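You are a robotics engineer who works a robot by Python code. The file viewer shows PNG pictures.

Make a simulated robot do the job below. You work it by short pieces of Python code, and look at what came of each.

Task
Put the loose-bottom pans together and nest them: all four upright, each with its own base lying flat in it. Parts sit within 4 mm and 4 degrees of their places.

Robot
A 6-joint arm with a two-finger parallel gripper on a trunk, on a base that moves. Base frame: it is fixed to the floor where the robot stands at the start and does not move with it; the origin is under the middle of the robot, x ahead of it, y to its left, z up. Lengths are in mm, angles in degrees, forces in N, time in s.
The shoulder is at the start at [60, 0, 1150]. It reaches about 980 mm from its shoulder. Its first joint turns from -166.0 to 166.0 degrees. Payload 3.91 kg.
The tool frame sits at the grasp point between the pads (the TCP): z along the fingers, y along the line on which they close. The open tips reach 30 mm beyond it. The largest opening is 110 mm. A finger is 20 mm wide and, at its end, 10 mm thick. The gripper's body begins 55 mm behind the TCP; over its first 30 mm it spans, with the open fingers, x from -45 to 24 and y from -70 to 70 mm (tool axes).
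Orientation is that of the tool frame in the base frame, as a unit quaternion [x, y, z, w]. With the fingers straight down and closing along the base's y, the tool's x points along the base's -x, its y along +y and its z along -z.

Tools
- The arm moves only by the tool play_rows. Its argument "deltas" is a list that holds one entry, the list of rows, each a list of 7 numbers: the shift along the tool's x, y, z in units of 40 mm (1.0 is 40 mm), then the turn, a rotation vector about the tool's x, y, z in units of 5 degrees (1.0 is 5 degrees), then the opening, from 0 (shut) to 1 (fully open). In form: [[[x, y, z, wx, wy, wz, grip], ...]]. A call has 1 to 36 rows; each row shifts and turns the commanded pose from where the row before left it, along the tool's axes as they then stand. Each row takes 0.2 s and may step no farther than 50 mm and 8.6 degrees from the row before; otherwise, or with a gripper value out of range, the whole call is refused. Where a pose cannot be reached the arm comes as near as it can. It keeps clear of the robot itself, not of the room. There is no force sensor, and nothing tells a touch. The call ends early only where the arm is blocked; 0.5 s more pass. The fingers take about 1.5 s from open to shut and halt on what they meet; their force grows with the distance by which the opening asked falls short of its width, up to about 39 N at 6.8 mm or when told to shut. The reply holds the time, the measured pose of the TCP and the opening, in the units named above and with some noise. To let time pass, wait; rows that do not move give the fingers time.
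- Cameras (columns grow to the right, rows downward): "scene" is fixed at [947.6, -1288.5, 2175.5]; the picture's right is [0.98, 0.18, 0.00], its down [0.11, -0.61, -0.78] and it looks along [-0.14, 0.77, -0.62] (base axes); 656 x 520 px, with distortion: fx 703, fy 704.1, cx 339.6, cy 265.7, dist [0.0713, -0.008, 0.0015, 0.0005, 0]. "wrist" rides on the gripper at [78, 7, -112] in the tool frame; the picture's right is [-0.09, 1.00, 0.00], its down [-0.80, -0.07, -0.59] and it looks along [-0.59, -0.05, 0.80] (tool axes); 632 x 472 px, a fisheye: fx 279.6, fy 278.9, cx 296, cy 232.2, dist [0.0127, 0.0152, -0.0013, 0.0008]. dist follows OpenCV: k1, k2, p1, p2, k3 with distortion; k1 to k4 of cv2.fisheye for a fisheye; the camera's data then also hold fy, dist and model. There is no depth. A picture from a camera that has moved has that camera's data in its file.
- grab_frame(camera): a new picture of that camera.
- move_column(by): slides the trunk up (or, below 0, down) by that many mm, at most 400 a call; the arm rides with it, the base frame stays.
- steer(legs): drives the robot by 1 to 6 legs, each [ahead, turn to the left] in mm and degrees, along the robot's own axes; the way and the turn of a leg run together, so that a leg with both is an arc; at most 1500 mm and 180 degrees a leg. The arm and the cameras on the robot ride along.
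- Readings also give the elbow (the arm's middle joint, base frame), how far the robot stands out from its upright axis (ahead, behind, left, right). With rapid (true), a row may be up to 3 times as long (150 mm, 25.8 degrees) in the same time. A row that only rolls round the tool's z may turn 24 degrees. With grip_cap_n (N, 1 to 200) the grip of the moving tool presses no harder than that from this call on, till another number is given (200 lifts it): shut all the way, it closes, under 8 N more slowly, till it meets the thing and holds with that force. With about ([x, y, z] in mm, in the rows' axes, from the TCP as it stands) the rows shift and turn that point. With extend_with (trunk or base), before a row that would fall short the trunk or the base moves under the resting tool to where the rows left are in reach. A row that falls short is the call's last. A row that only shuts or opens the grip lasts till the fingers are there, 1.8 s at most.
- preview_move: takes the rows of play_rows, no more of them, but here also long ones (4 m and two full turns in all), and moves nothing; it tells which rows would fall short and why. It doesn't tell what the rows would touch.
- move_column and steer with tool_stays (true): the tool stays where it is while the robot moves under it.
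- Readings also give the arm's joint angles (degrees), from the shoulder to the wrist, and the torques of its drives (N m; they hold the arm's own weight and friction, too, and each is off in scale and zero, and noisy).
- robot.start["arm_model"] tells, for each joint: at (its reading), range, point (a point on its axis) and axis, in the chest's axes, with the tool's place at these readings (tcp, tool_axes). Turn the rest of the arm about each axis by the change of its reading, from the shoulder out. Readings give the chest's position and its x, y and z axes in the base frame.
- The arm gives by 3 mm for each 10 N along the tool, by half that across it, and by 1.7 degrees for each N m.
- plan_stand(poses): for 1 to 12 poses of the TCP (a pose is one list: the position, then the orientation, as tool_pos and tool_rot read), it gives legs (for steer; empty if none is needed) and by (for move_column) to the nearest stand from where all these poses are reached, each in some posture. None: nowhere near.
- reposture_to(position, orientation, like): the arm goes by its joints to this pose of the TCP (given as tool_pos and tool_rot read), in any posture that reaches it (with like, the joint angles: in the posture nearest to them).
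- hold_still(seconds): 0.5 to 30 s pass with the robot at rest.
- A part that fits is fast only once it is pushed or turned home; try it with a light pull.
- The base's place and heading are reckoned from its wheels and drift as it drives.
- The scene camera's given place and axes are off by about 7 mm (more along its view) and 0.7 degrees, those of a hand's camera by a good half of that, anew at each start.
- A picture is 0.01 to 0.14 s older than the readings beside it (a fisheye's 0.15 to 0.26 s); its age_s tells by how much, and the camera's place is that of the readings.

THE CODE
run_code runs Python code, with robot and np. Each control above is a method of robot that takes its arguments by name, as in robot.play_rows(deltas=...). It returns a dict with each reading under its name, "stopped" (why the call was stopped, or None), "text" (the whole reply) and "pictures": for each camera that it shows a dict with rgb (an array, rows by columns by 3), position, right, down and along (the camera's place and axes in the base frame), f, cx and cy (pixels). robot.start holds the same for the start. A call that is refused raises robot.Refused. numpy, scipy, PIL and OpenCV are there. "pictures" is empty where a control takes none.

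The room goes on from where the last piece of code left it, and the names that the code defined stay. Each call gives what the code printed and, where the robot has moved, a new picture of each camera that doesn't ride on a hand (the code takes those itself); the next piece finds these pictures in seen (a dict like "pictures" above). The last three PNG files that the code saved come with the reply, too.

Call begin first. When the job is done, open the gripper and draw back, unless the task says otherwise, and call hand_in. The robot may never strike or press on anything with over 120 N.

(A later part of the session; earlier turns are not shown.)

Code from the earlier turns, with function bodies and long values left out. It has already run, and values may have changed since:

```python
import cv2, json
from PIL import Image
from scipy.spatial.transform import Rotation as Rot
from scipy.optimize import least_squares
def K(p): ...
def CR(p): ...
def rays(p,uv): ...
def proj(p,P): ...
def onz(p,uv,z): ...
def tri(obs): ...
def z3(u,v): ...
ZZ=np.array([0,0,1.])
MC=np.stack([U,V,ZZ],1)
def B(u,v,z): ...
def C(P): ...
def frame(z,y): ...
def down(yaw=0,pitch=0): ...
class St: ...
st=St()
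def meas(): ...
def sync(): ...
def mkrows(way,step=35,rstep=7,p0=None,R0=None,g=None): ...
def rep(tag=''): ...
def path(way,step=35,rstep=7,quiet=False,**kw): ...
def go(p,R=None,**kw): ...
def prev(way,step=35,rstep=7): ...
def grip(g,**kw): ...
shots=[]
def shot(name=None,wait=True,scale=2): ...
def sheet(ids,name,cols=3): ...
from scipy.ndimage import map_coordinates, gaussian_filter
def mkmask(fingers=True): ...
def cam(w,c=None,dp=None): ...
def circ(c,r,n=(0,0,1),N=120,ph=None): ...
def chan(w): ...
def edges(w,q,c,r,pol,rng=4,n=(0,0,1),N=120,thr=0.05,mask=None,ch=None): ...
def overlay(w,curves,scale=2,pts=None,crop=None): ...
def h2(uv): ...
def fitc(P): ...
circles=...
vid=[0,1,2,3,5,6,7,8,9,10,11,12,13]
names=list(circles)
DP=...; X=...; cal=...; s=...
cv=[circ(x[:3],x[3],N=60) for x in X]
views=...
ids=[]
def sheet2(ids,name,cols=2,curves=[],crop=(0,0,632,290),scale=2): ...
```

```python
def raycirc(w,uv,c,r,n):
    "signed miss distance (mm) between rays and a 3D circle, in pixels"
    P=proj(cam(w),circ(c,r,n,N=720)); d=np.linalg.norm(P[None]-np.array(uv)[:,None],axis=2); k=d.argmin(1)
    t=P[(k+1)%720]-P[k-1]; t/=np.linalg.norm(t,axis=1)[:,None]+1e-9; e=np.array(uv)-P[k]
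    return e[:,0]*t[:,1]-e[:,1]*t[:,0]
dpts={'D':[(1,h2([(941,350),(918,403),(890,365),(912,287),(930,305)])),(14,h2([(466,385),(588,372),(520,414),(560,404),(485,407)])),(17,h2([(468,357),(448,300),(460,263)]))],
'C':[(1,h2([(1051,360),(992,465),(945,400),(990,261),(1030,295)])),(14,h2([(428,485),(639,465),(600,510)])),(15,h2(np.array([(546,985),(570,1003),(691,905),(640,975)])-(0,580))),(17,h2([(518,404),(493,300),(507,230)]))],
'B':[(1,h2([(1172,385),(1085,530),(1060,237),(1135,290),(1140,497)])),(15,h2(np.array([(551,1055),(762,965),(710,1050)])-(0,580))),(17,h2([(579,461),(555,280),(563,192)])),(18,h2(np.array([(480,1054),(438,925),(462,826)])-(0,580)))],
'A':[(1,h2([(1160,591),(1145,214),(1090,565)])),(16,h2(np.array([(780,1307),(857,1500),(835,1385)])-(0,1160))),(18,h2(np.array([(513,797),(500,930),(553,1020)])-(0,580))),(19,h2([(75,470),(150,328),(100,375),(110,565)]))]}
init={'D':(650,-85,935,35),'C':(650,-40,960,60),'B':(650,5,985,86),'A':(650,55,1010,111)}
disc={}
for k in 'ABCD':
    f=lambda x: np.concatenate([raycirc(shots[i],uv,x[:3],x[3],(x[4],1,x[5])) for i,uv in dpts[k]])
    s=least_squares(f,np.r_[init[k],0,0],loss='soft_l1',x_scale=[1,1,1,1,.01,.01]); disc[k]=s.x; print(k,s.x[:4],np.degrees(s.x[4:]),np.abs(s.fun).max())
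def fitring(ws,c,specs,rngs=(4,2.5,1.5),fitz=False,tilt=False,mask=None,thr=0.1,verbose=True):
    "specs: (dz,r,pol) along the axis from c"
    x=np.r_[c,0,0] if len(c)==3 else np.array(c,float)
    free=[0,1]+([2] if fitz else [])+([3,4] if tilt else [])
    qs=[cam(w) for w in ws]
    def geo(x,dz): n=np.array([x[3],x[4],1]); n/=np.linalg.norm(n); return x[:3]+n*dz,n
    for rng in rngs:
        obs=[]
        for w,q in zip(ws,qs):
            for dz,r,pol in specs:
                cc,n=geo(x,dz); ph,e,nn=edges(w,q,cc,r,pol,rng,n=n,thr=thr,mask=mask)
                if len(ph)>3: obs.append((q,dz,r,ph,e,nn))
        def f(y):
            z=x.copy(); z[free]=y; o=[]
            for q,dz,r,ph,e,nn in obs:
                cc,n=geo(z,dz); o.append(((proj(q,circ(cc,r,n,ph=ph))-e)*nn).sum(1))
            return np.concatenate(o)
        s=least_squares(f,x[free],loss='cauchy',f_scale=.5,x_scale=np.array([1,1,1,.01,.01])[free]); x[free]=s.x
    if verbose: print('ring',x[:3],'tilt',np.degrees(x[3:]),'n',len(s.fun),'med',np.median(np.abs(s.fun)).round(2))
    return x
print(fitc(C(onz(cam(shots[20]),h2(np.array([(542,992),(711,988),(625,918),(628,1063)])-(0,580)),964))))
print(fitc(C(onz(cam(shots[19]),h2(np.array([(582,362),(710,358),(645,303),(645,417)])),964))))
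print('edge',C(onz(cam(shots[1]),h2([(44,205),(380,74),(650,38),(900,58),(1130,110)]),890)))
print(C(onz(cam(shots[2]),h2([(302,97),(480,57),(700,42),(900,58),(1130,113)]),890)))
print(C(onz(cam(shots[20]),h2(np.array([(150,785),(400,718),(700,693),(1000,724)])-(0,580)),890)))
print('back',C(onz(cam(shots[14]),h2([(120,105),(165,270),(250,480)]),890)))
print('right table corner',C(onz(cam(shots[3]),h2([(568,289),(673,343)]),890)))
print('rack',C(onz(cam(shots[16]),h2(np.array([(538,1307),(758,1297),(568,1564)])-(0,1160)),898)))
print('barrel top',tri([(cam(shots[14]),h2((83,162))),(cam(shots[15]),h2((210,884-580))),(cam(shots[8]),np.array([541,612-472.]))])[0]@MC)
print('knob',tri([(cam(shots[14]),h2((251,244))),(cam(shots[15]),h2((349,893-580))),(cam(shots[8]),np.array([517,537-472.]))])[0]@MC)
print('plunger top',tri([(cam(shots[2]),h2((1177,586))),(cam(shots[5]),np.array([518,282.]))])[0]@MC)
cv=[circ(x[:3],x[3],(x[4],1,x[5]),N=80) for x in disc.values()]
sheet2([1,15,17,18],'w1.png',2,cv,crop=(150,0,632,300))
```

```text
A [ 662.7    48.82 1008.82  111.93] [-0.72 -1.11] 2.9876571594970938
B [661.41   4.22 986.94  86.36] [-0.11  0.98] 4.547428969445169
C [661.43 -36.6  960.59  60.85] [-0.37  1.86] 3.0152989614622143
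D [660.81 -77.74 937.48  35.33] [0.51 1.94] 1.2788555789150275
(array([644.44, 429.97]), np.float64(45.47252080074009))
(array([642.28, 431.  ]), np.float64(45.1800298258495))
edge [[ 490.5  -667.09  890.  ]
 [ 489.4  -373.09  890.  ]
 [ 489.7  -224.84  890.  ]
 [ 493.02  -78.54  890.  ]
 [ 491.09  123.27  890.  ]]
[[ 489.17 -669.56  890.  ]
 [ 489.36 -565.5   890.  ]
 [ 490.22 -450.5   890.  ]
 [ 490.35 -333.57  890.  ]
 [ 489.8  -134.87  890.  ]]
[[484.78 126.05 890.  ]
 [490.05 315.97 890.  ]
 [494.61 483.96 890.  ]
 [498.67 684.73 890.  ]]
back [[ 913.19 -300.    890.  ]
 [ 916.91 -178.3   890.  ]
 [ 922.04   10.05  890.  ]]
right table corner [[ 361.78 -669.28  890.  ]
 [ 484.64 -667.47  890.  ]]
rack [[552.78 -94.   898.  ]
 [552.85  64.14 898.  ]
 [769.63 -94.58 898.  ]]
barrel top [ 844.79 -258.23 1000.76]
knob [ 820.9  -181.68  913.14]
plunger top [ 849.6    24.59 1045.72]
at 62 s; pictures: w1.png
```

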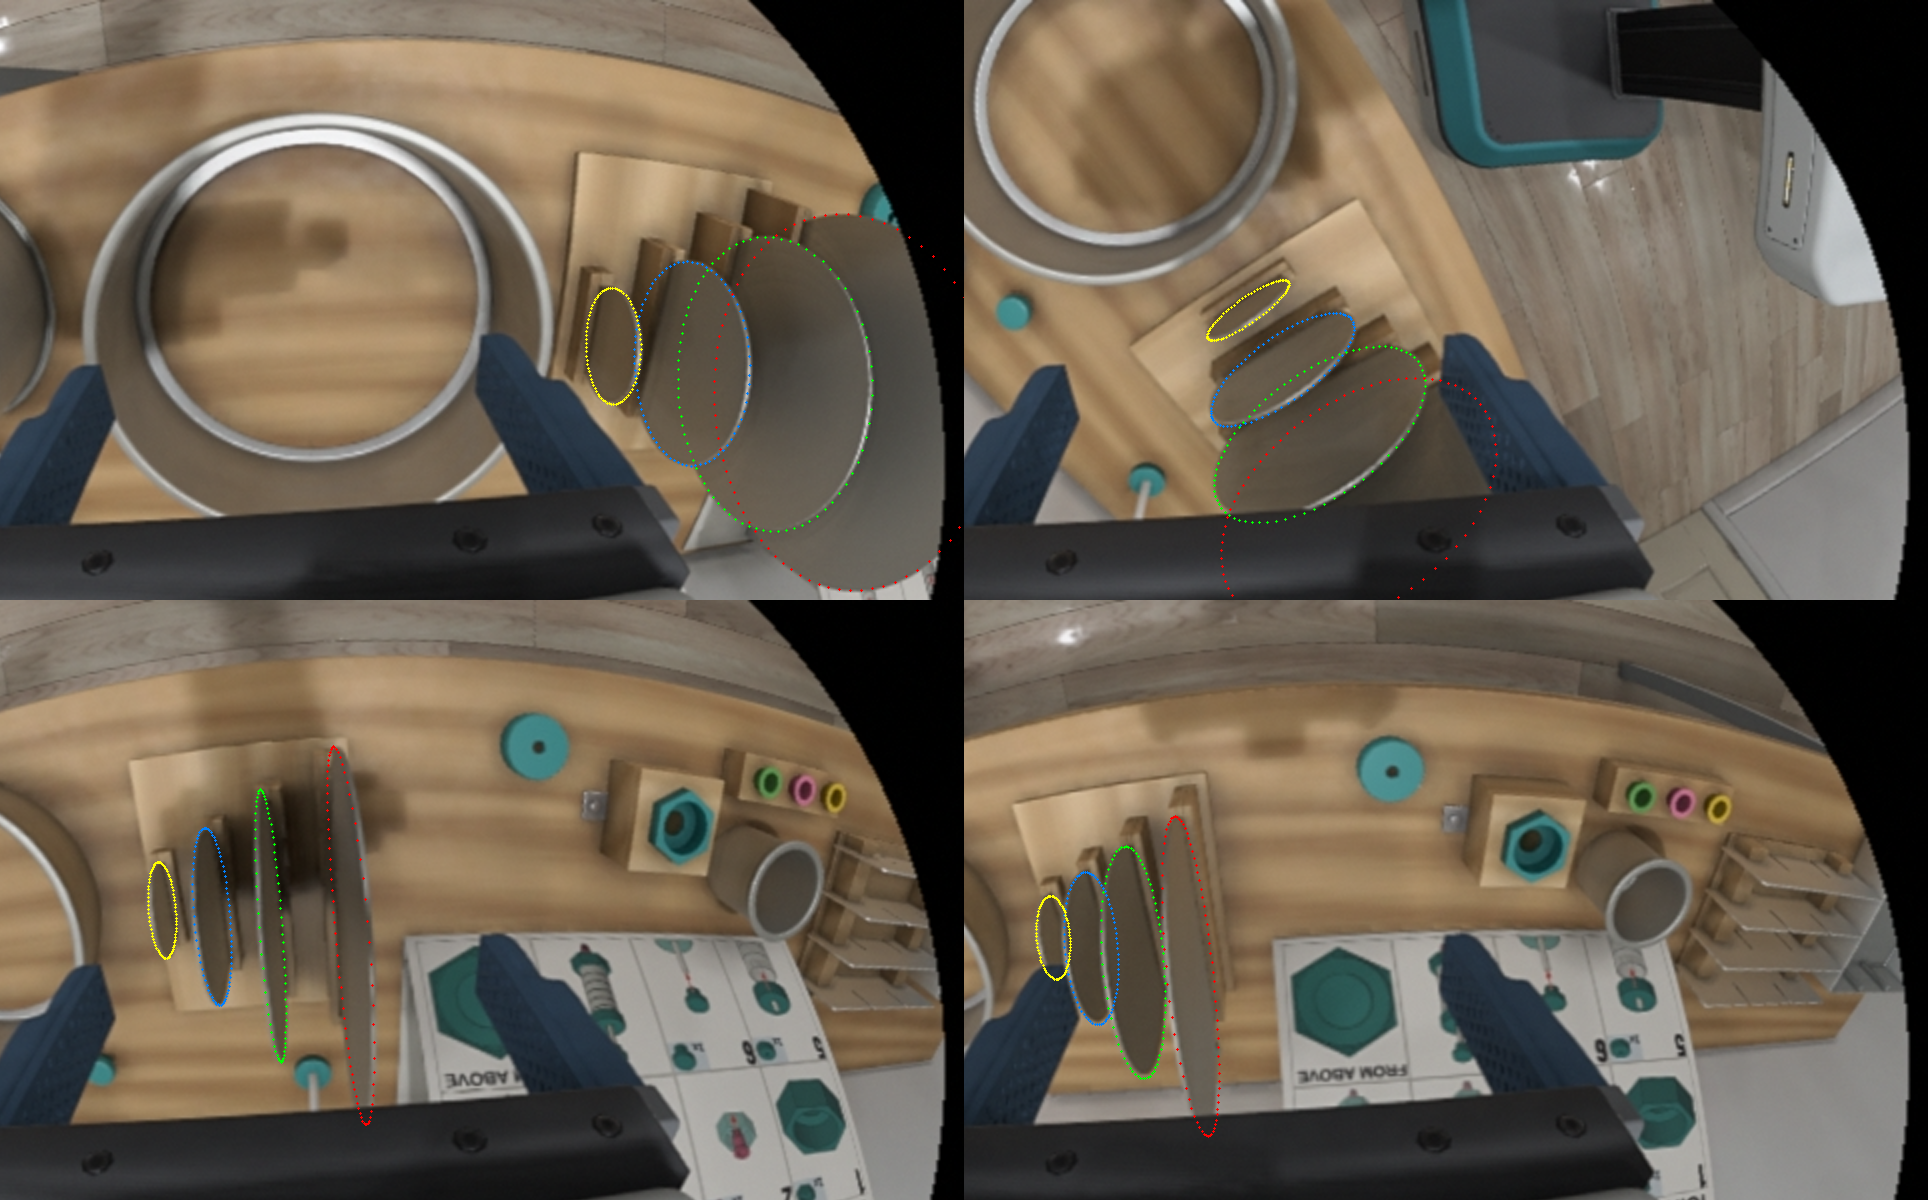

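```python
# mean nominal camera pose in the tool frame
pp=[];RR=[]
for w in shots:
    pp.append(w['tR'].inv().apply(w['position']-w['tp'])); RR.append(w['tR'].inv()*Rot.from_matrix(CR(w)))
pp=np.array(pp); print(pp.mean(0),pp.std(0)); Rm=Rot.concatenate(RR).mean(); print(Rm.as_matrix().T, np.degrees([(Rm.inv()*r).magnitude() for r in RR]))
CAMP=pp.mean(0); CAMR=Rm
def toolcam(w):
    q=dict(w); q['position']=CAMP; q['right'],q['down'],q['along']=CAMR.as_matrix().T; return cam(q)
def onplane(q,uv,p0,n):
    d=rays(q,uv); n=np.array(n,float); t=((np.array(p0)-q['position'])@n)/(d@n); return q['position']+d*t[:,None]
q=toolcam(shots[1])
# rectify onto the plane x=+10
ys=np.arange(-100,100,.2); zs=np.arange(50,-70,-.2); Y,Zg=np.meshgrid(ys,zs)
uv=proj(q,np.c_[np.full(Y.size,10.),Y.ravel(),Zg.ravel()]).reshape(Y.shape+(2,)).astype(np.float32)
m=cv2.remap(shots[4]['rgb'],uv[...,0],uv[...,1],cv2.INTER_CUBIC); m=(255*(m/255.)**.6).astype(np.uint8)
for y in range(-100,100,10): cv2.line(m,((y+100)*5,0),((y+100)*5,600),(255,0,0),1); cv2.putText(m,str(y),((y+100)*5,12),0,.4,(255,255,0),1)
for z in range(-70,50,10): cv2.line(m,(0,(50-z)*5),(1000,(50-z)*5),(255,0,0),1); cv2.putText(m,str(z),(0,(50-z)*5),0,.4,(255,255,0),1)
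Image.fromarray(m).resize((1500,900)).save('w1.png')
```

```text
[  77.9     7.31 -111.3 ] [0.79 0.84 0.8 ]
[[-0.09  1.   -0.  ]
 [-0.8  -0.07 -0.59]
 [-0.59 -0.05  0.8 ]] [0.11 0.18 0.16 0.04 0.14 0.05 0.25 0.12 0.13 0.16 0.18 0.12 0.16 0.07 0.12 0.1  0.16 0.1  0.13 0.08 0.13]
at 62 s; pictures: w1.png
```

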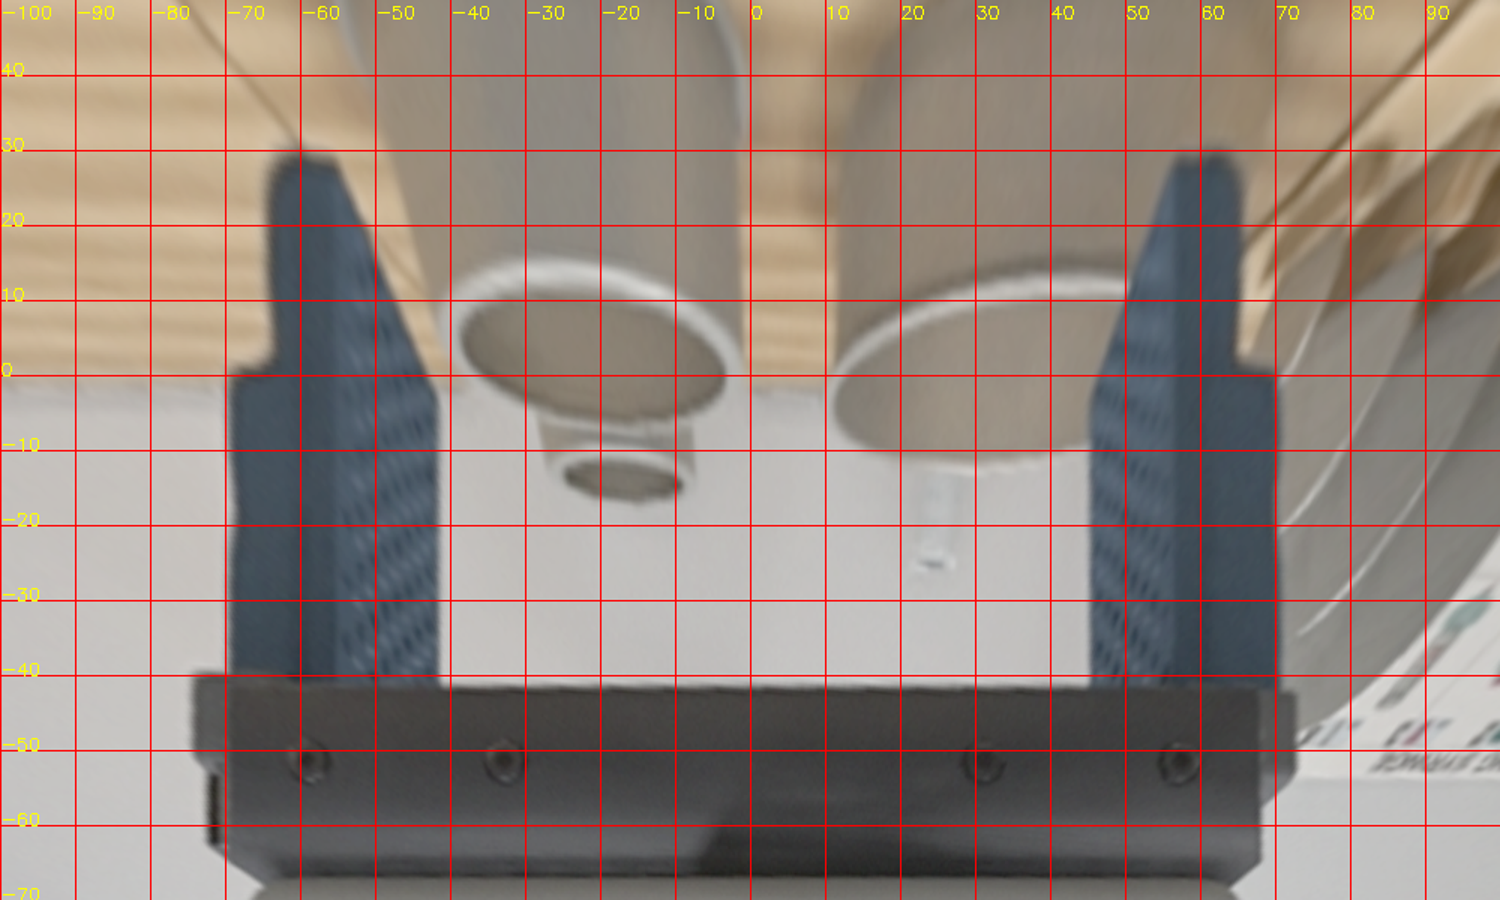

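```python
def chroma(w):
    if 'cr' not in w:
        a=np.log(w['rgb'].astype(float)+15); w['cr']=gaussian_filter(a[...,0],0.6)
    return w['cr']
def fitdisc(k,ids,x0):
    x=x0.copy()
    for rng in (2.5,1.5):
        obs=[]
        for i in ids:
            w=shots[i]; q=cam(w); n=(x[4],1,x[5])
            ph,e,nn=edges(w,q,x[:3],x[3],0,rng,n=n,N=160,thr=0.06,ch=chroma(w))
            P=C(circ(x[:3],x[3],n,ph=ph)); ok=P[:,2]>x[2]-.35*x[3]; cp=C(q['position'])
            for kk,d in disc.items():
                if kk==k: continue
                t=(d[1]-cp[1])/(P[:,1]-cp[1]); Q=cp+(P-cp)*t[:,None]
                ok&=~((t>0)&(t<1)&(np.hypot(Q[:,0]-d[0],Q[:,2]-d[2])<d[3]+4))
            if ok.sum()>4: obs.append((q,ph[ok],e[ok],nn[ok]))
        f=lambda x: np.concatenate([((proj(q,circ(x[:3],x[3],(x[4],1,x[5]),ph=ph))-e)*nn).sum(1) for q,ph,e,nn in obs])
        s=least_squares(f,x,loss='cauchy',f_scale=.5,x_scale=[1,1,1,1,.01,.01]); x=s.x
    print(k,x[:4],'top',x[2]+x[3],'bot',x[2]-x[3],np.degrees(x[4:]),len(s.fun),np.median(np.abs(s.fun))); return x
d2={k:fitdisc(k,[0,1,5,10,12,14,15,16,17,18,19,20],disc[k]) for k in 'ABCD'}
def crop(i,x0,y0,x1,y1,s=6): return cv2.resize(shots[i]['rgb'][y0:y1,x0:x1],None,fx=s,fy=s,interpolation=cv2.INTER_CUBIC)
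Image.fromarray(np.hstack([crop(16,260,55,420,240),crop(4,400,120,520,305)])).save('w1.png')
```

```text
A [ 662.61   48.31 1007.94  111.82] top 1119.759856234259 bot 896.1191140945031 [ 0.3  -0.76] 513 0.41444966308215114
B [661.71   4.91 984.94  86.91] top 1071.850207652857 bot 898.0219143864068 [0.65 0.65] 621 0.3911323667341709
C [661.39 -37.06 959.58  61.26] top 1020.8413062052731 bot 898.3239074673533 [0.8  0.71] 786 0.3549285042363658
D [661.69 -77.76 934.75  35.52] top 970.2745496315849 bot 899.2340941680447 [ 0.73 -1.61] 869 0.28713111589314166
at 62 s; pictures: w1.png
```

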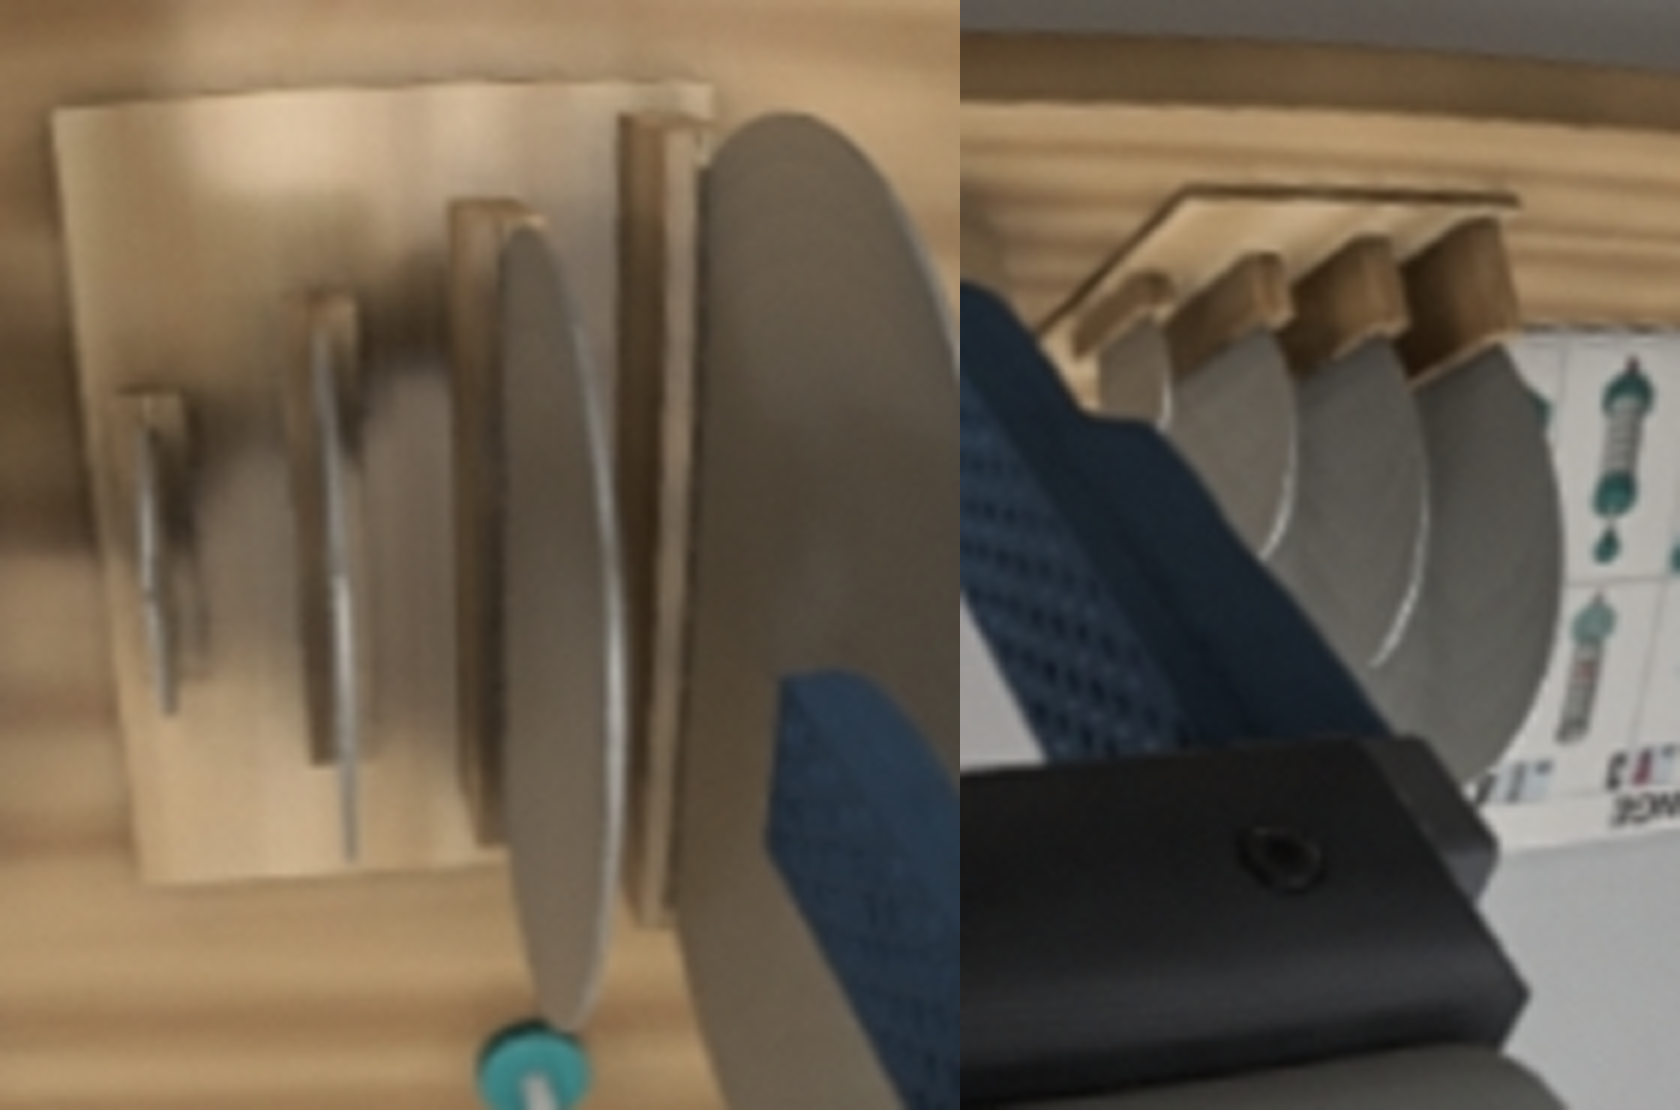

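```python
def avg(n=4):
    ps=[];Rs=[]
    for _ in range(n):
        st.r=robot.hold_still(seconds=0.5); p,R=meas(); ps.append(p); Rs.append(R)
    return np.mean(ps,0),Rot.concatenate(Rs).mean()
def trim(n=4):
    "re-anchor the commanded pose on the mean reading, then step onto the wanted pose"
    p1,R1=st.p.copy(),st.R; p,R=avg(n); print('trim',C(p-p1),np.degrees((R*R1.inv()).as_rotvec())@MC)
    st.p,st.R=p,R; go(p1,R1,quiet=True)
def shot(name=None,n=3,scale=2):
    p,R=avg(n)
    w=robot.grab_frame(camera='wrist')['pictures']['wrist']
    w['tp'],w['tR']=p,R; k=n/(n+1)
    w['position']=k*(p+R.apply(CAMP))+(1-k)*w['position']
    Rc=Rot.concatenate([R*CAMR,Rot.from_matrix(CR(w))]).mean([k,1-k]); w['right'],w['down'],w['along']=Rc.as_matrix().T
    shots.append(w)
    if name: Image.fromarray(overlay(w,[],scale,crop=(0,0,632,300))).save(name)
    print('shot',len(shots)-1); return w
def show(name,w,curves=[],scale=3,crop=(90,0,540,280)): Image.fromarray(overlay(w,curves,scale,crop=crop)).save(name)
CAMP=np.array([78,7.2,-111.6])
disc=d2
way=[(B(540,400,1220),down()),(B(560,100,1230),down()),(B(662,48.5,1220),down())]
path(way); grip(0.27); go(B(662,48.5,1160)); trim()
w=shot(); x=disc['A']; show('w1.png',w,[circ(x[:3],x[3],(0,1,0),N=60)])
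```

```text
 t=66.1 uvz [ 663.09   49.25 1222.  ] err [1.09 0.75 2.  ] rot err 0.08 gap 110.1 q [-28.1, 31.6, 0.0, 70.9, 0.0, 77.6, 6.8] 
grip t=67.4 uvz [ 663.22   49.31 1221.6 ] err [1.22 0.81 1.6 ] rot err 0.08 gap 29.4 q [-28.1, 31.6, 0.0, 71.0, 0.0, 77.4, 6.8] 
 t=68.3 uvz [ 663.98   46.86 1161.2 ] err [ 1.98 -1.64  1.2 ] rot err 0.08 gap 29.4 q [-27.9, 33.5, 0.0, 77.3, 0.0, 69.3, 6.6] 
trim [ 1.95 -1.63  1.6 ] [ 0.    0.   -0.08]
shot 21
at 72 s; pictures: scene, w1.png
```

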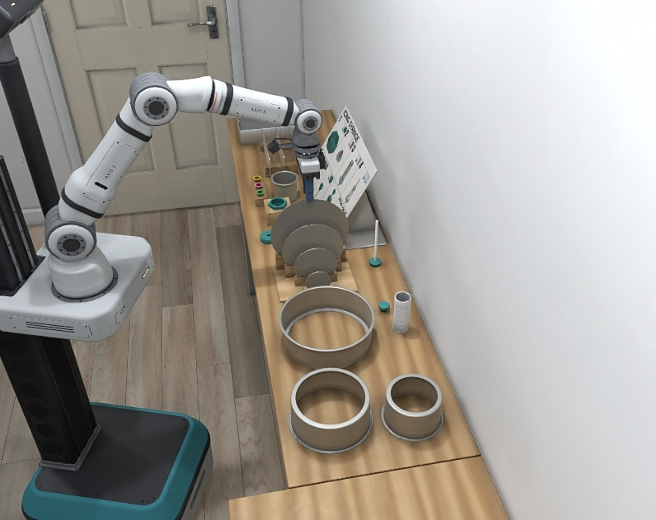

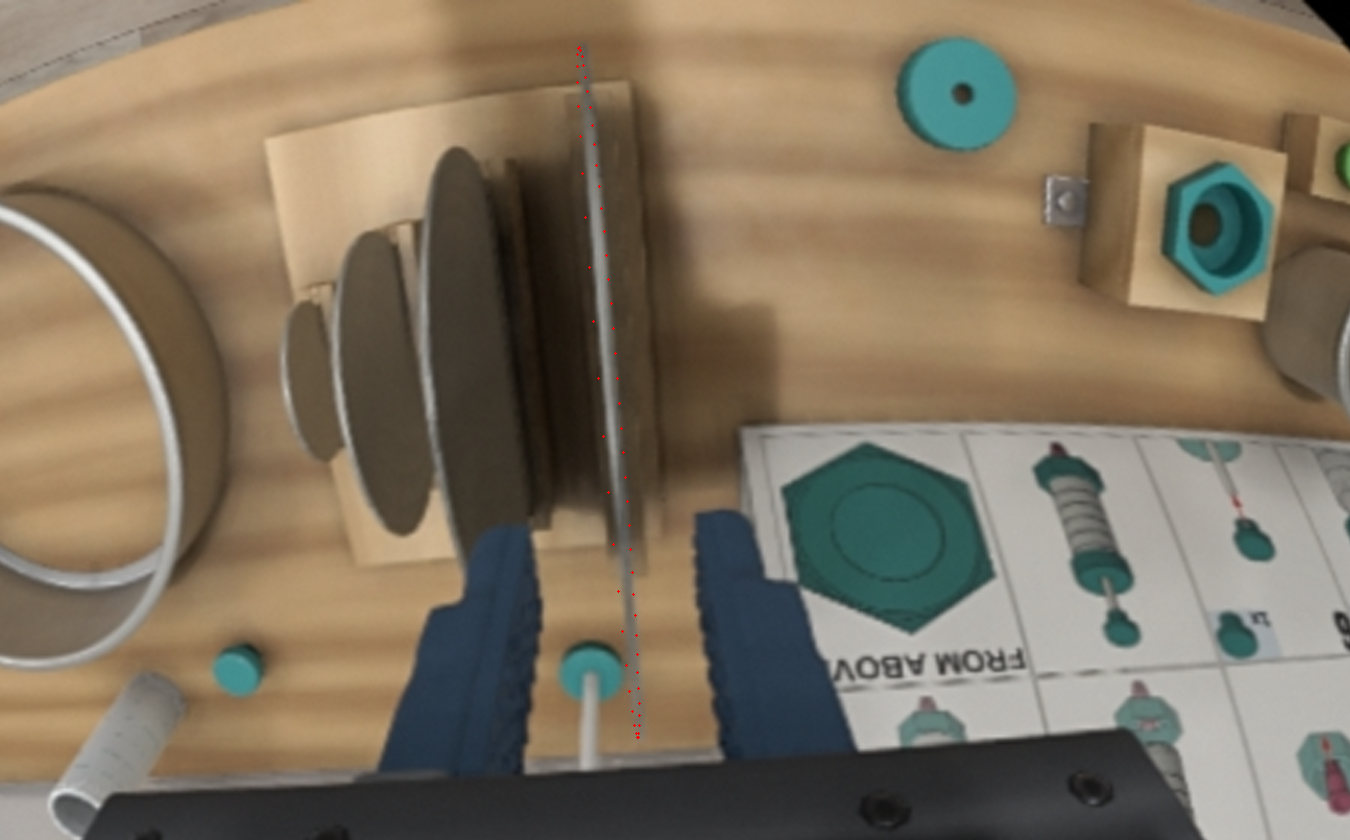

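```python
go(B(662,47.7,1125),step=12); trim()
grip(0.0); pg,Rg=avg(); print(C(pg),st.r['finger_gap'],st.r['joint torques'])
w=shot(); show('w1.png',w)
go(B(662,47.7,1200),step=8); go(B(662,47.7,1330),step=20)
w=shot(); show('w2.png',w); print(st.r['finger_gap'],st.r['joint torques'])
```

```text
t=73.3 uvz [ 661.27   49.   1123.1 ] err [-0.73  1.3  -1.9 ] rot err 0.08 gap 29.4 q [-28.1, 34.8, 0.0, 81.2, 0.0, 64.0, 6.8] 
trim [-1.19  1.23 -1.5 ] [ 0.    0.   -0.08]
grip t=76.9 uvz [ 661.97   47.22 1125.8 ] err [-0.03 -0.48  0.8 ] rot err 0.08 gap 1.5 q [-27.9, 34.9, 0.0, 80.7, 0.0, 64.4, 6.7] 
[ 661.97   47.22 1125.8 ] 1.5 [-0.07, -22.81, 0.56, -7.97, 0.02, -0.04, -0.11]
shot 22
 t=82.9 uvz [ 660.76   47.69 1202.4 ] err [-1.24 -0.01  2.4 ] rot err 0.08 gap 1.5 q [-27.9, 31.7, 0.0, 73.9, 0.0, 74.5, 6.7] 
 t=84.7 uvz [ 659.98   47.35 1330.6 ] err [-2.02 -0.35  0.6 ] rot err 0.08 gap 1.5 q [-27.9, 31.8, 0.0, 53.8, 0.0, 94.5, 6.6] 
shot 23
1.5 [-0.09, -23.15, 0.61, -9.11, 0.05, -0.05, -0.1]
at 86 s; pictures: scene, w1.png, w2.png
```

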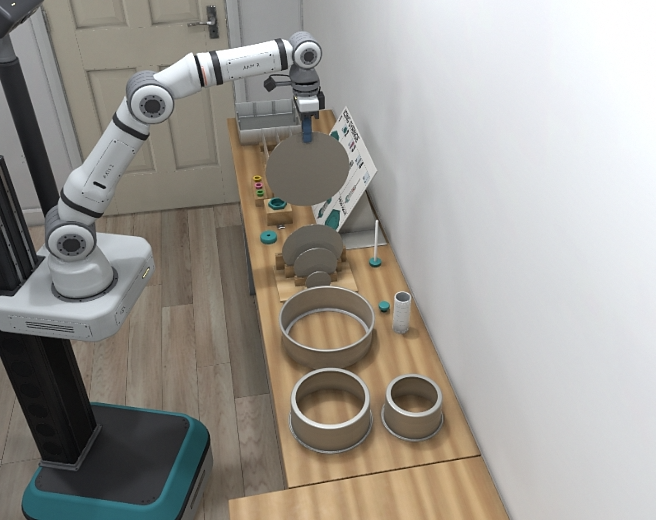

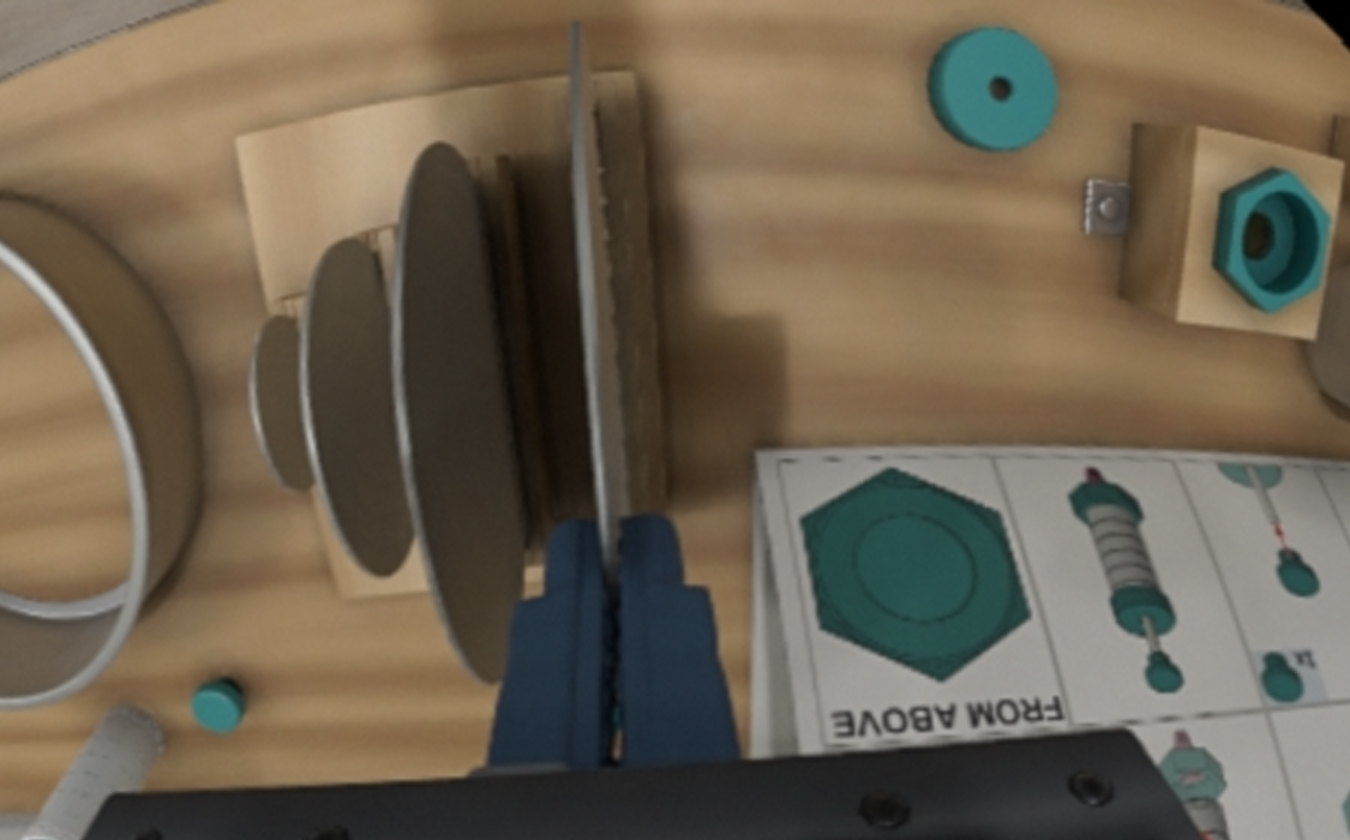

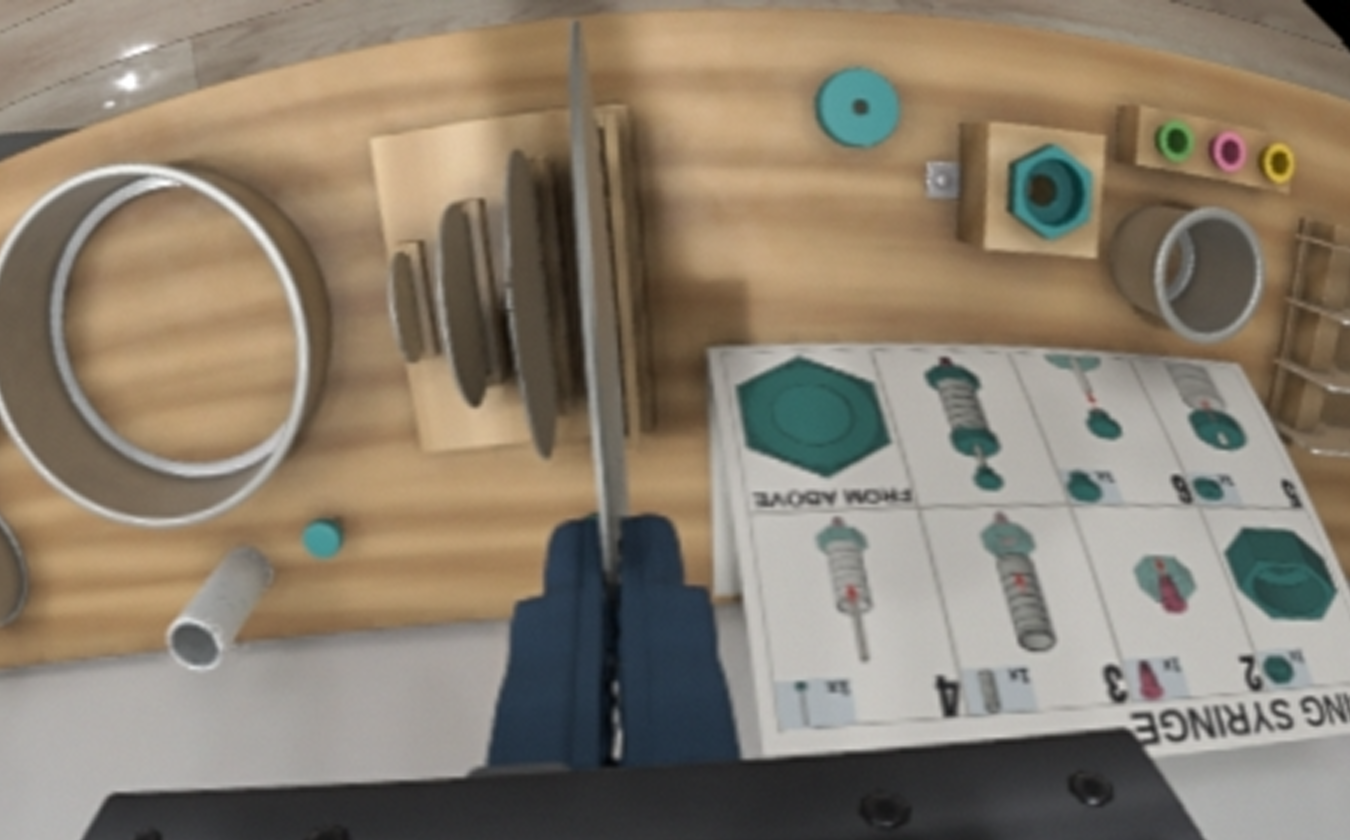

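```python
def tangent(w,uv,cz,r):
    "x of the disc centre in the tool frame from the near tangent pixel"
    q=toolcam(w); d=rays(q,[uv])[0]; o=q['position']; d2_=d[[0,2]]/np.linalg.norm(d[[0,2]]); n=np.array([d2_[1],-d2_[0]])
    return (o[[0,2]]@n-r-cz*n[1])/n[0], d, o
def c3(x,y,crop=(90,0),s=3): return (crop[0]+(x+.5)/s-.5,crop[1]+(y+.5)/s-.5)
print(tangent(shots[23],c3(576,19),117,111.3))
TZ=890.
def tiltR(th,az=0,up=1):
    t=np.radians(th); a=np.radians(az); f=np.array([np.cos(a),np.sin(a),0])
    return frame(f*np.cos(t)-ZZ*np.sin(t),up*(f*np.sin(t)+ZZ*np.cos(t)))
def discpose(cen,ct,th,az=0,up=1):
    R=tiltR(th,az,up); return (B(*cen)-R.apply(ct),R)
ctA=np.array([0,0,117.])
way=[(B(600,-255,1330),down()),(B(600,-255,1300),down(-90)),discpose((651.7,-255,1100),ctA,24)]
prev(way+[discpose((659,-255,940),ctA,24)])
path(way,step=25,rstep=5)
w=shot(); show('w1.png',w); rep(); print(st.r['joint torques'])
```

```text
(np.float64(0.8591615605464106), array([ 0.16, -0.03,  0.99]), array([  76.04,    6.28, -115.93]))
every row is in reach
 t=96.3 uvz [ 542.85 -256.46 1147.6 ] err [-1.96 -1.46  0.01] rot err 0.27 gap 1.5 q [16.5, 16.4, 0.0, 130.8, 124.4, 42.6, -60.9] 
shot 24
 t=97.8 uvz [ 543.63 -256.12 1147.3 ] err [-1.19 -1.12 -0.29] rot err 0.11 gap 1.5 q [16.5, 16.5, 0.0, 130.8, 124.7, 43.0, -61.1] 
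[-0.16, -16.06, 0.69, -7.19, 0.57, 1.48, -0.07]
at 98 s; pictures: scene, w1.png
```

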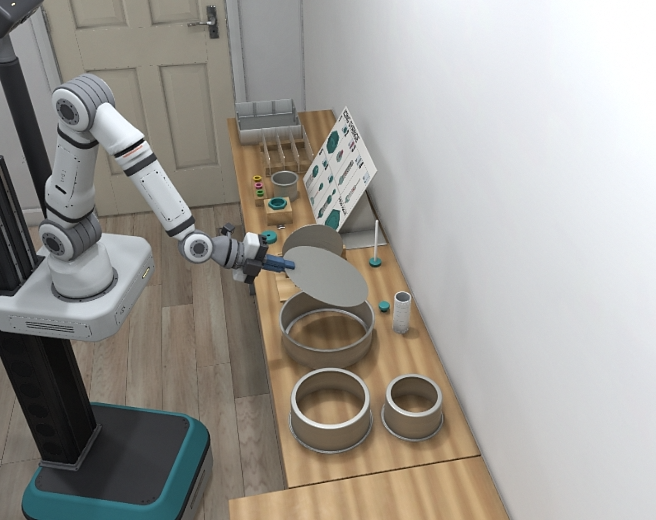

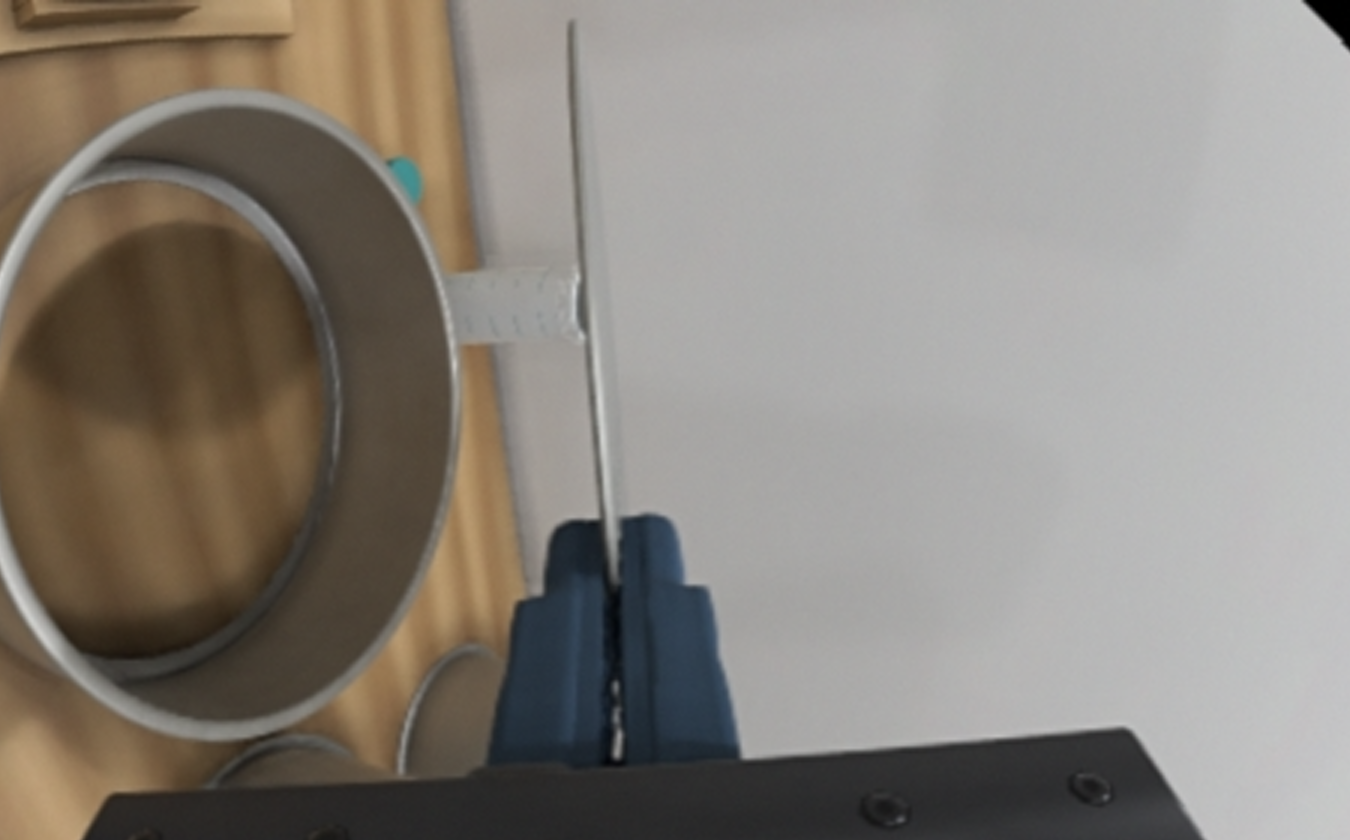

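```python
def spec_up(k):
    d=25.5*'ABCD'.index(k); return [(74,121.6-d,-1),(73.7,115.5-d,+1)]
def spec_ledge(k):
    d=25.5*'ABCD'.index(k); return [(2.3,102.8-d,+1),(3.8,112.2-d,-1)]
x=fitring([shots[24]],[651.7,-255,TZ],spec_up('A')+spec_ledge('A'),fitz=True)
x=fitring([shots[24]],[651.7,-255,TZ],spec_up('A')+spec_ledge('A'))
ctA=np.array([0.4,-1.1,117.])
go(*discpose((654,-255,1020),ctA,24),step=15); trim()
w=shot(); x=fitring([w],[651.7,-255,TZ],spec_up('A')+spec_ledge('A'),fitz=True)
def dcurve(w,ct,r,N=80):
    t=np.linspace(0,2*np.pi,N); return w['tp']+w['tR'].apply(ct+r*np.c_[np.cos(t),0*t,np.sin(t)])
def rcurves(x,specs,N=80):
    n=np.array([x[3],x[4],1]) if len(x)>3 else ZZ; n=n/np.linalg.norm(n); return [circ(np.array(x[:3])+n*dz,r,n,N=N) for dz,r,_ in specs]
show('w1.png',w,[dcurve(w,ctA,111.3)]+rcurves(x,spec_up('A')+spec_ledge('A')))
```

```text
ring [ 651.2  -255.09  888.07] tilt [0. 0.] n 258 med 0.27
ring [ 650.04 -255.33  890.  ] tilt [0. 0.] n 252 med 0.38
 t=99.3 uvz [ 549.04 -254.37 1069.8 ] err [1.48 1.03 1.21] rot err 0.14 gap 1.5 q [16.1, 27.6, 0.0, 131.9, 134.1, 50.7, -74.2] 
trim [1.31 0.88 1.61] [-0.09  0.06  0.02]
shot 25
ring [ 653.36 -255.86  888.94] tilt [0. 0.] n 184 med 0.43
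at 103 s; pictures: scene, w1.png
```

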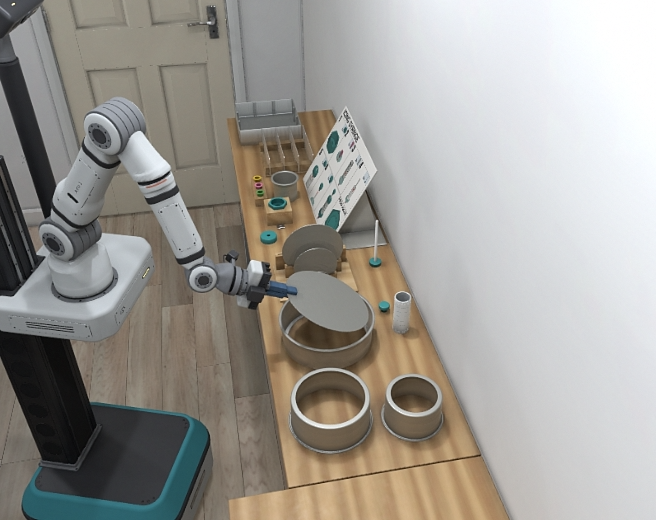

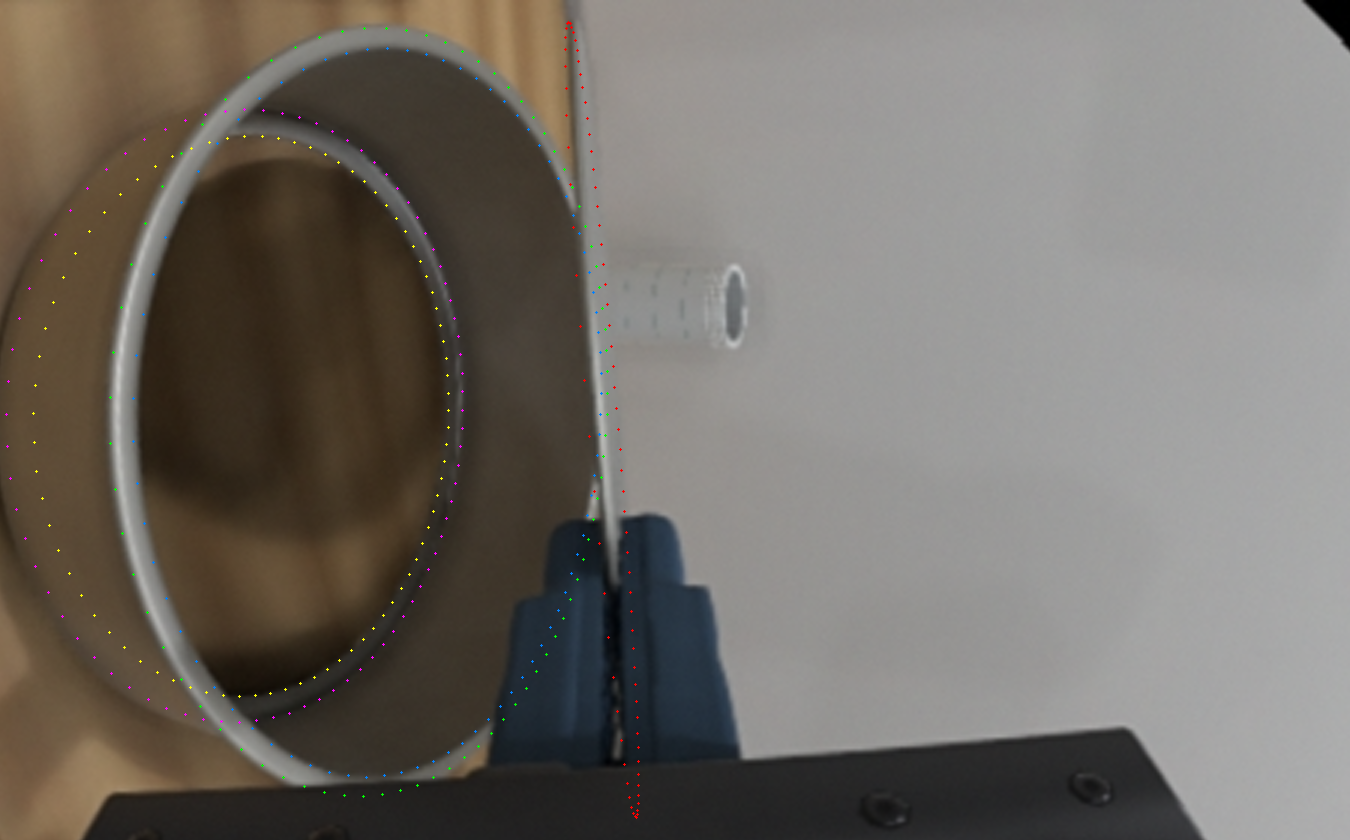

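```python
path([discpose((654,-255.3,965),ctA,24),discpose((656.5,-255.3,950),ctA,24)],step=5); trim()
w=shot(); print(st.r['joint torques']); show('w1.png',w,rcurves([651.7,-255.3,TZ],spec_up('A')))
path([discpose((659,-255.3,942),ctA,24)],step=2); trim()
w=shot(); print(st.r['joint torques']); rep()
x=fitring([w],[651.7,-255,TZ],spec_up('A')+spec_ledge('A'),fitz=True)
show('w2.png',w,rcurves([651.7,-255.3,TZ],spec_up('A')))
```

```text
t=106.8 uvz [ 548.44 -256.71  997.6 ] err [-1.62 -1.01 -0.99] rot err 0.17 gap 1.5 q [16.2, 38.8, 0.0, 130.6, 138.8, 57.8, -82.4] 
trim [ 0.14 -1.81 -1.97] [-0.12  0.1   0.06]
shot 26
[-0.23, -20.38, 0.7, -4.07, 0.24, 1.67, -0.05]
 t=112.2 uvz [ 551.52 -255.45  991.3 ] err [-1.05  0.25  0.71] rot err 0.32 gap 1.5 q [15.8, 40.0, 0.0, 130.1, 139.4, 58.6, -82.7] 
trim [-1.39  0.2   0.81] [ 0.19 -0.25 -0.06]
shot 27
[-0.15, -20.87, 0.64, -3.87, 0.23, 1.68, -0.06]
 t=116.5 uvz [ 552.3  -255.65  989.6 ] err [-0.26  0.05 -0.99] rot err 0.07 gap 1.5 q [15.7, 40.1, 0.0, 130.0, 139.6, 58.3, -83.1] 
ring [ 654.26 -255.41  888.94] tilt [0. 0.] n 139 med 0.65
at 116 s; pictures: scene, w1.png, w2.png
```

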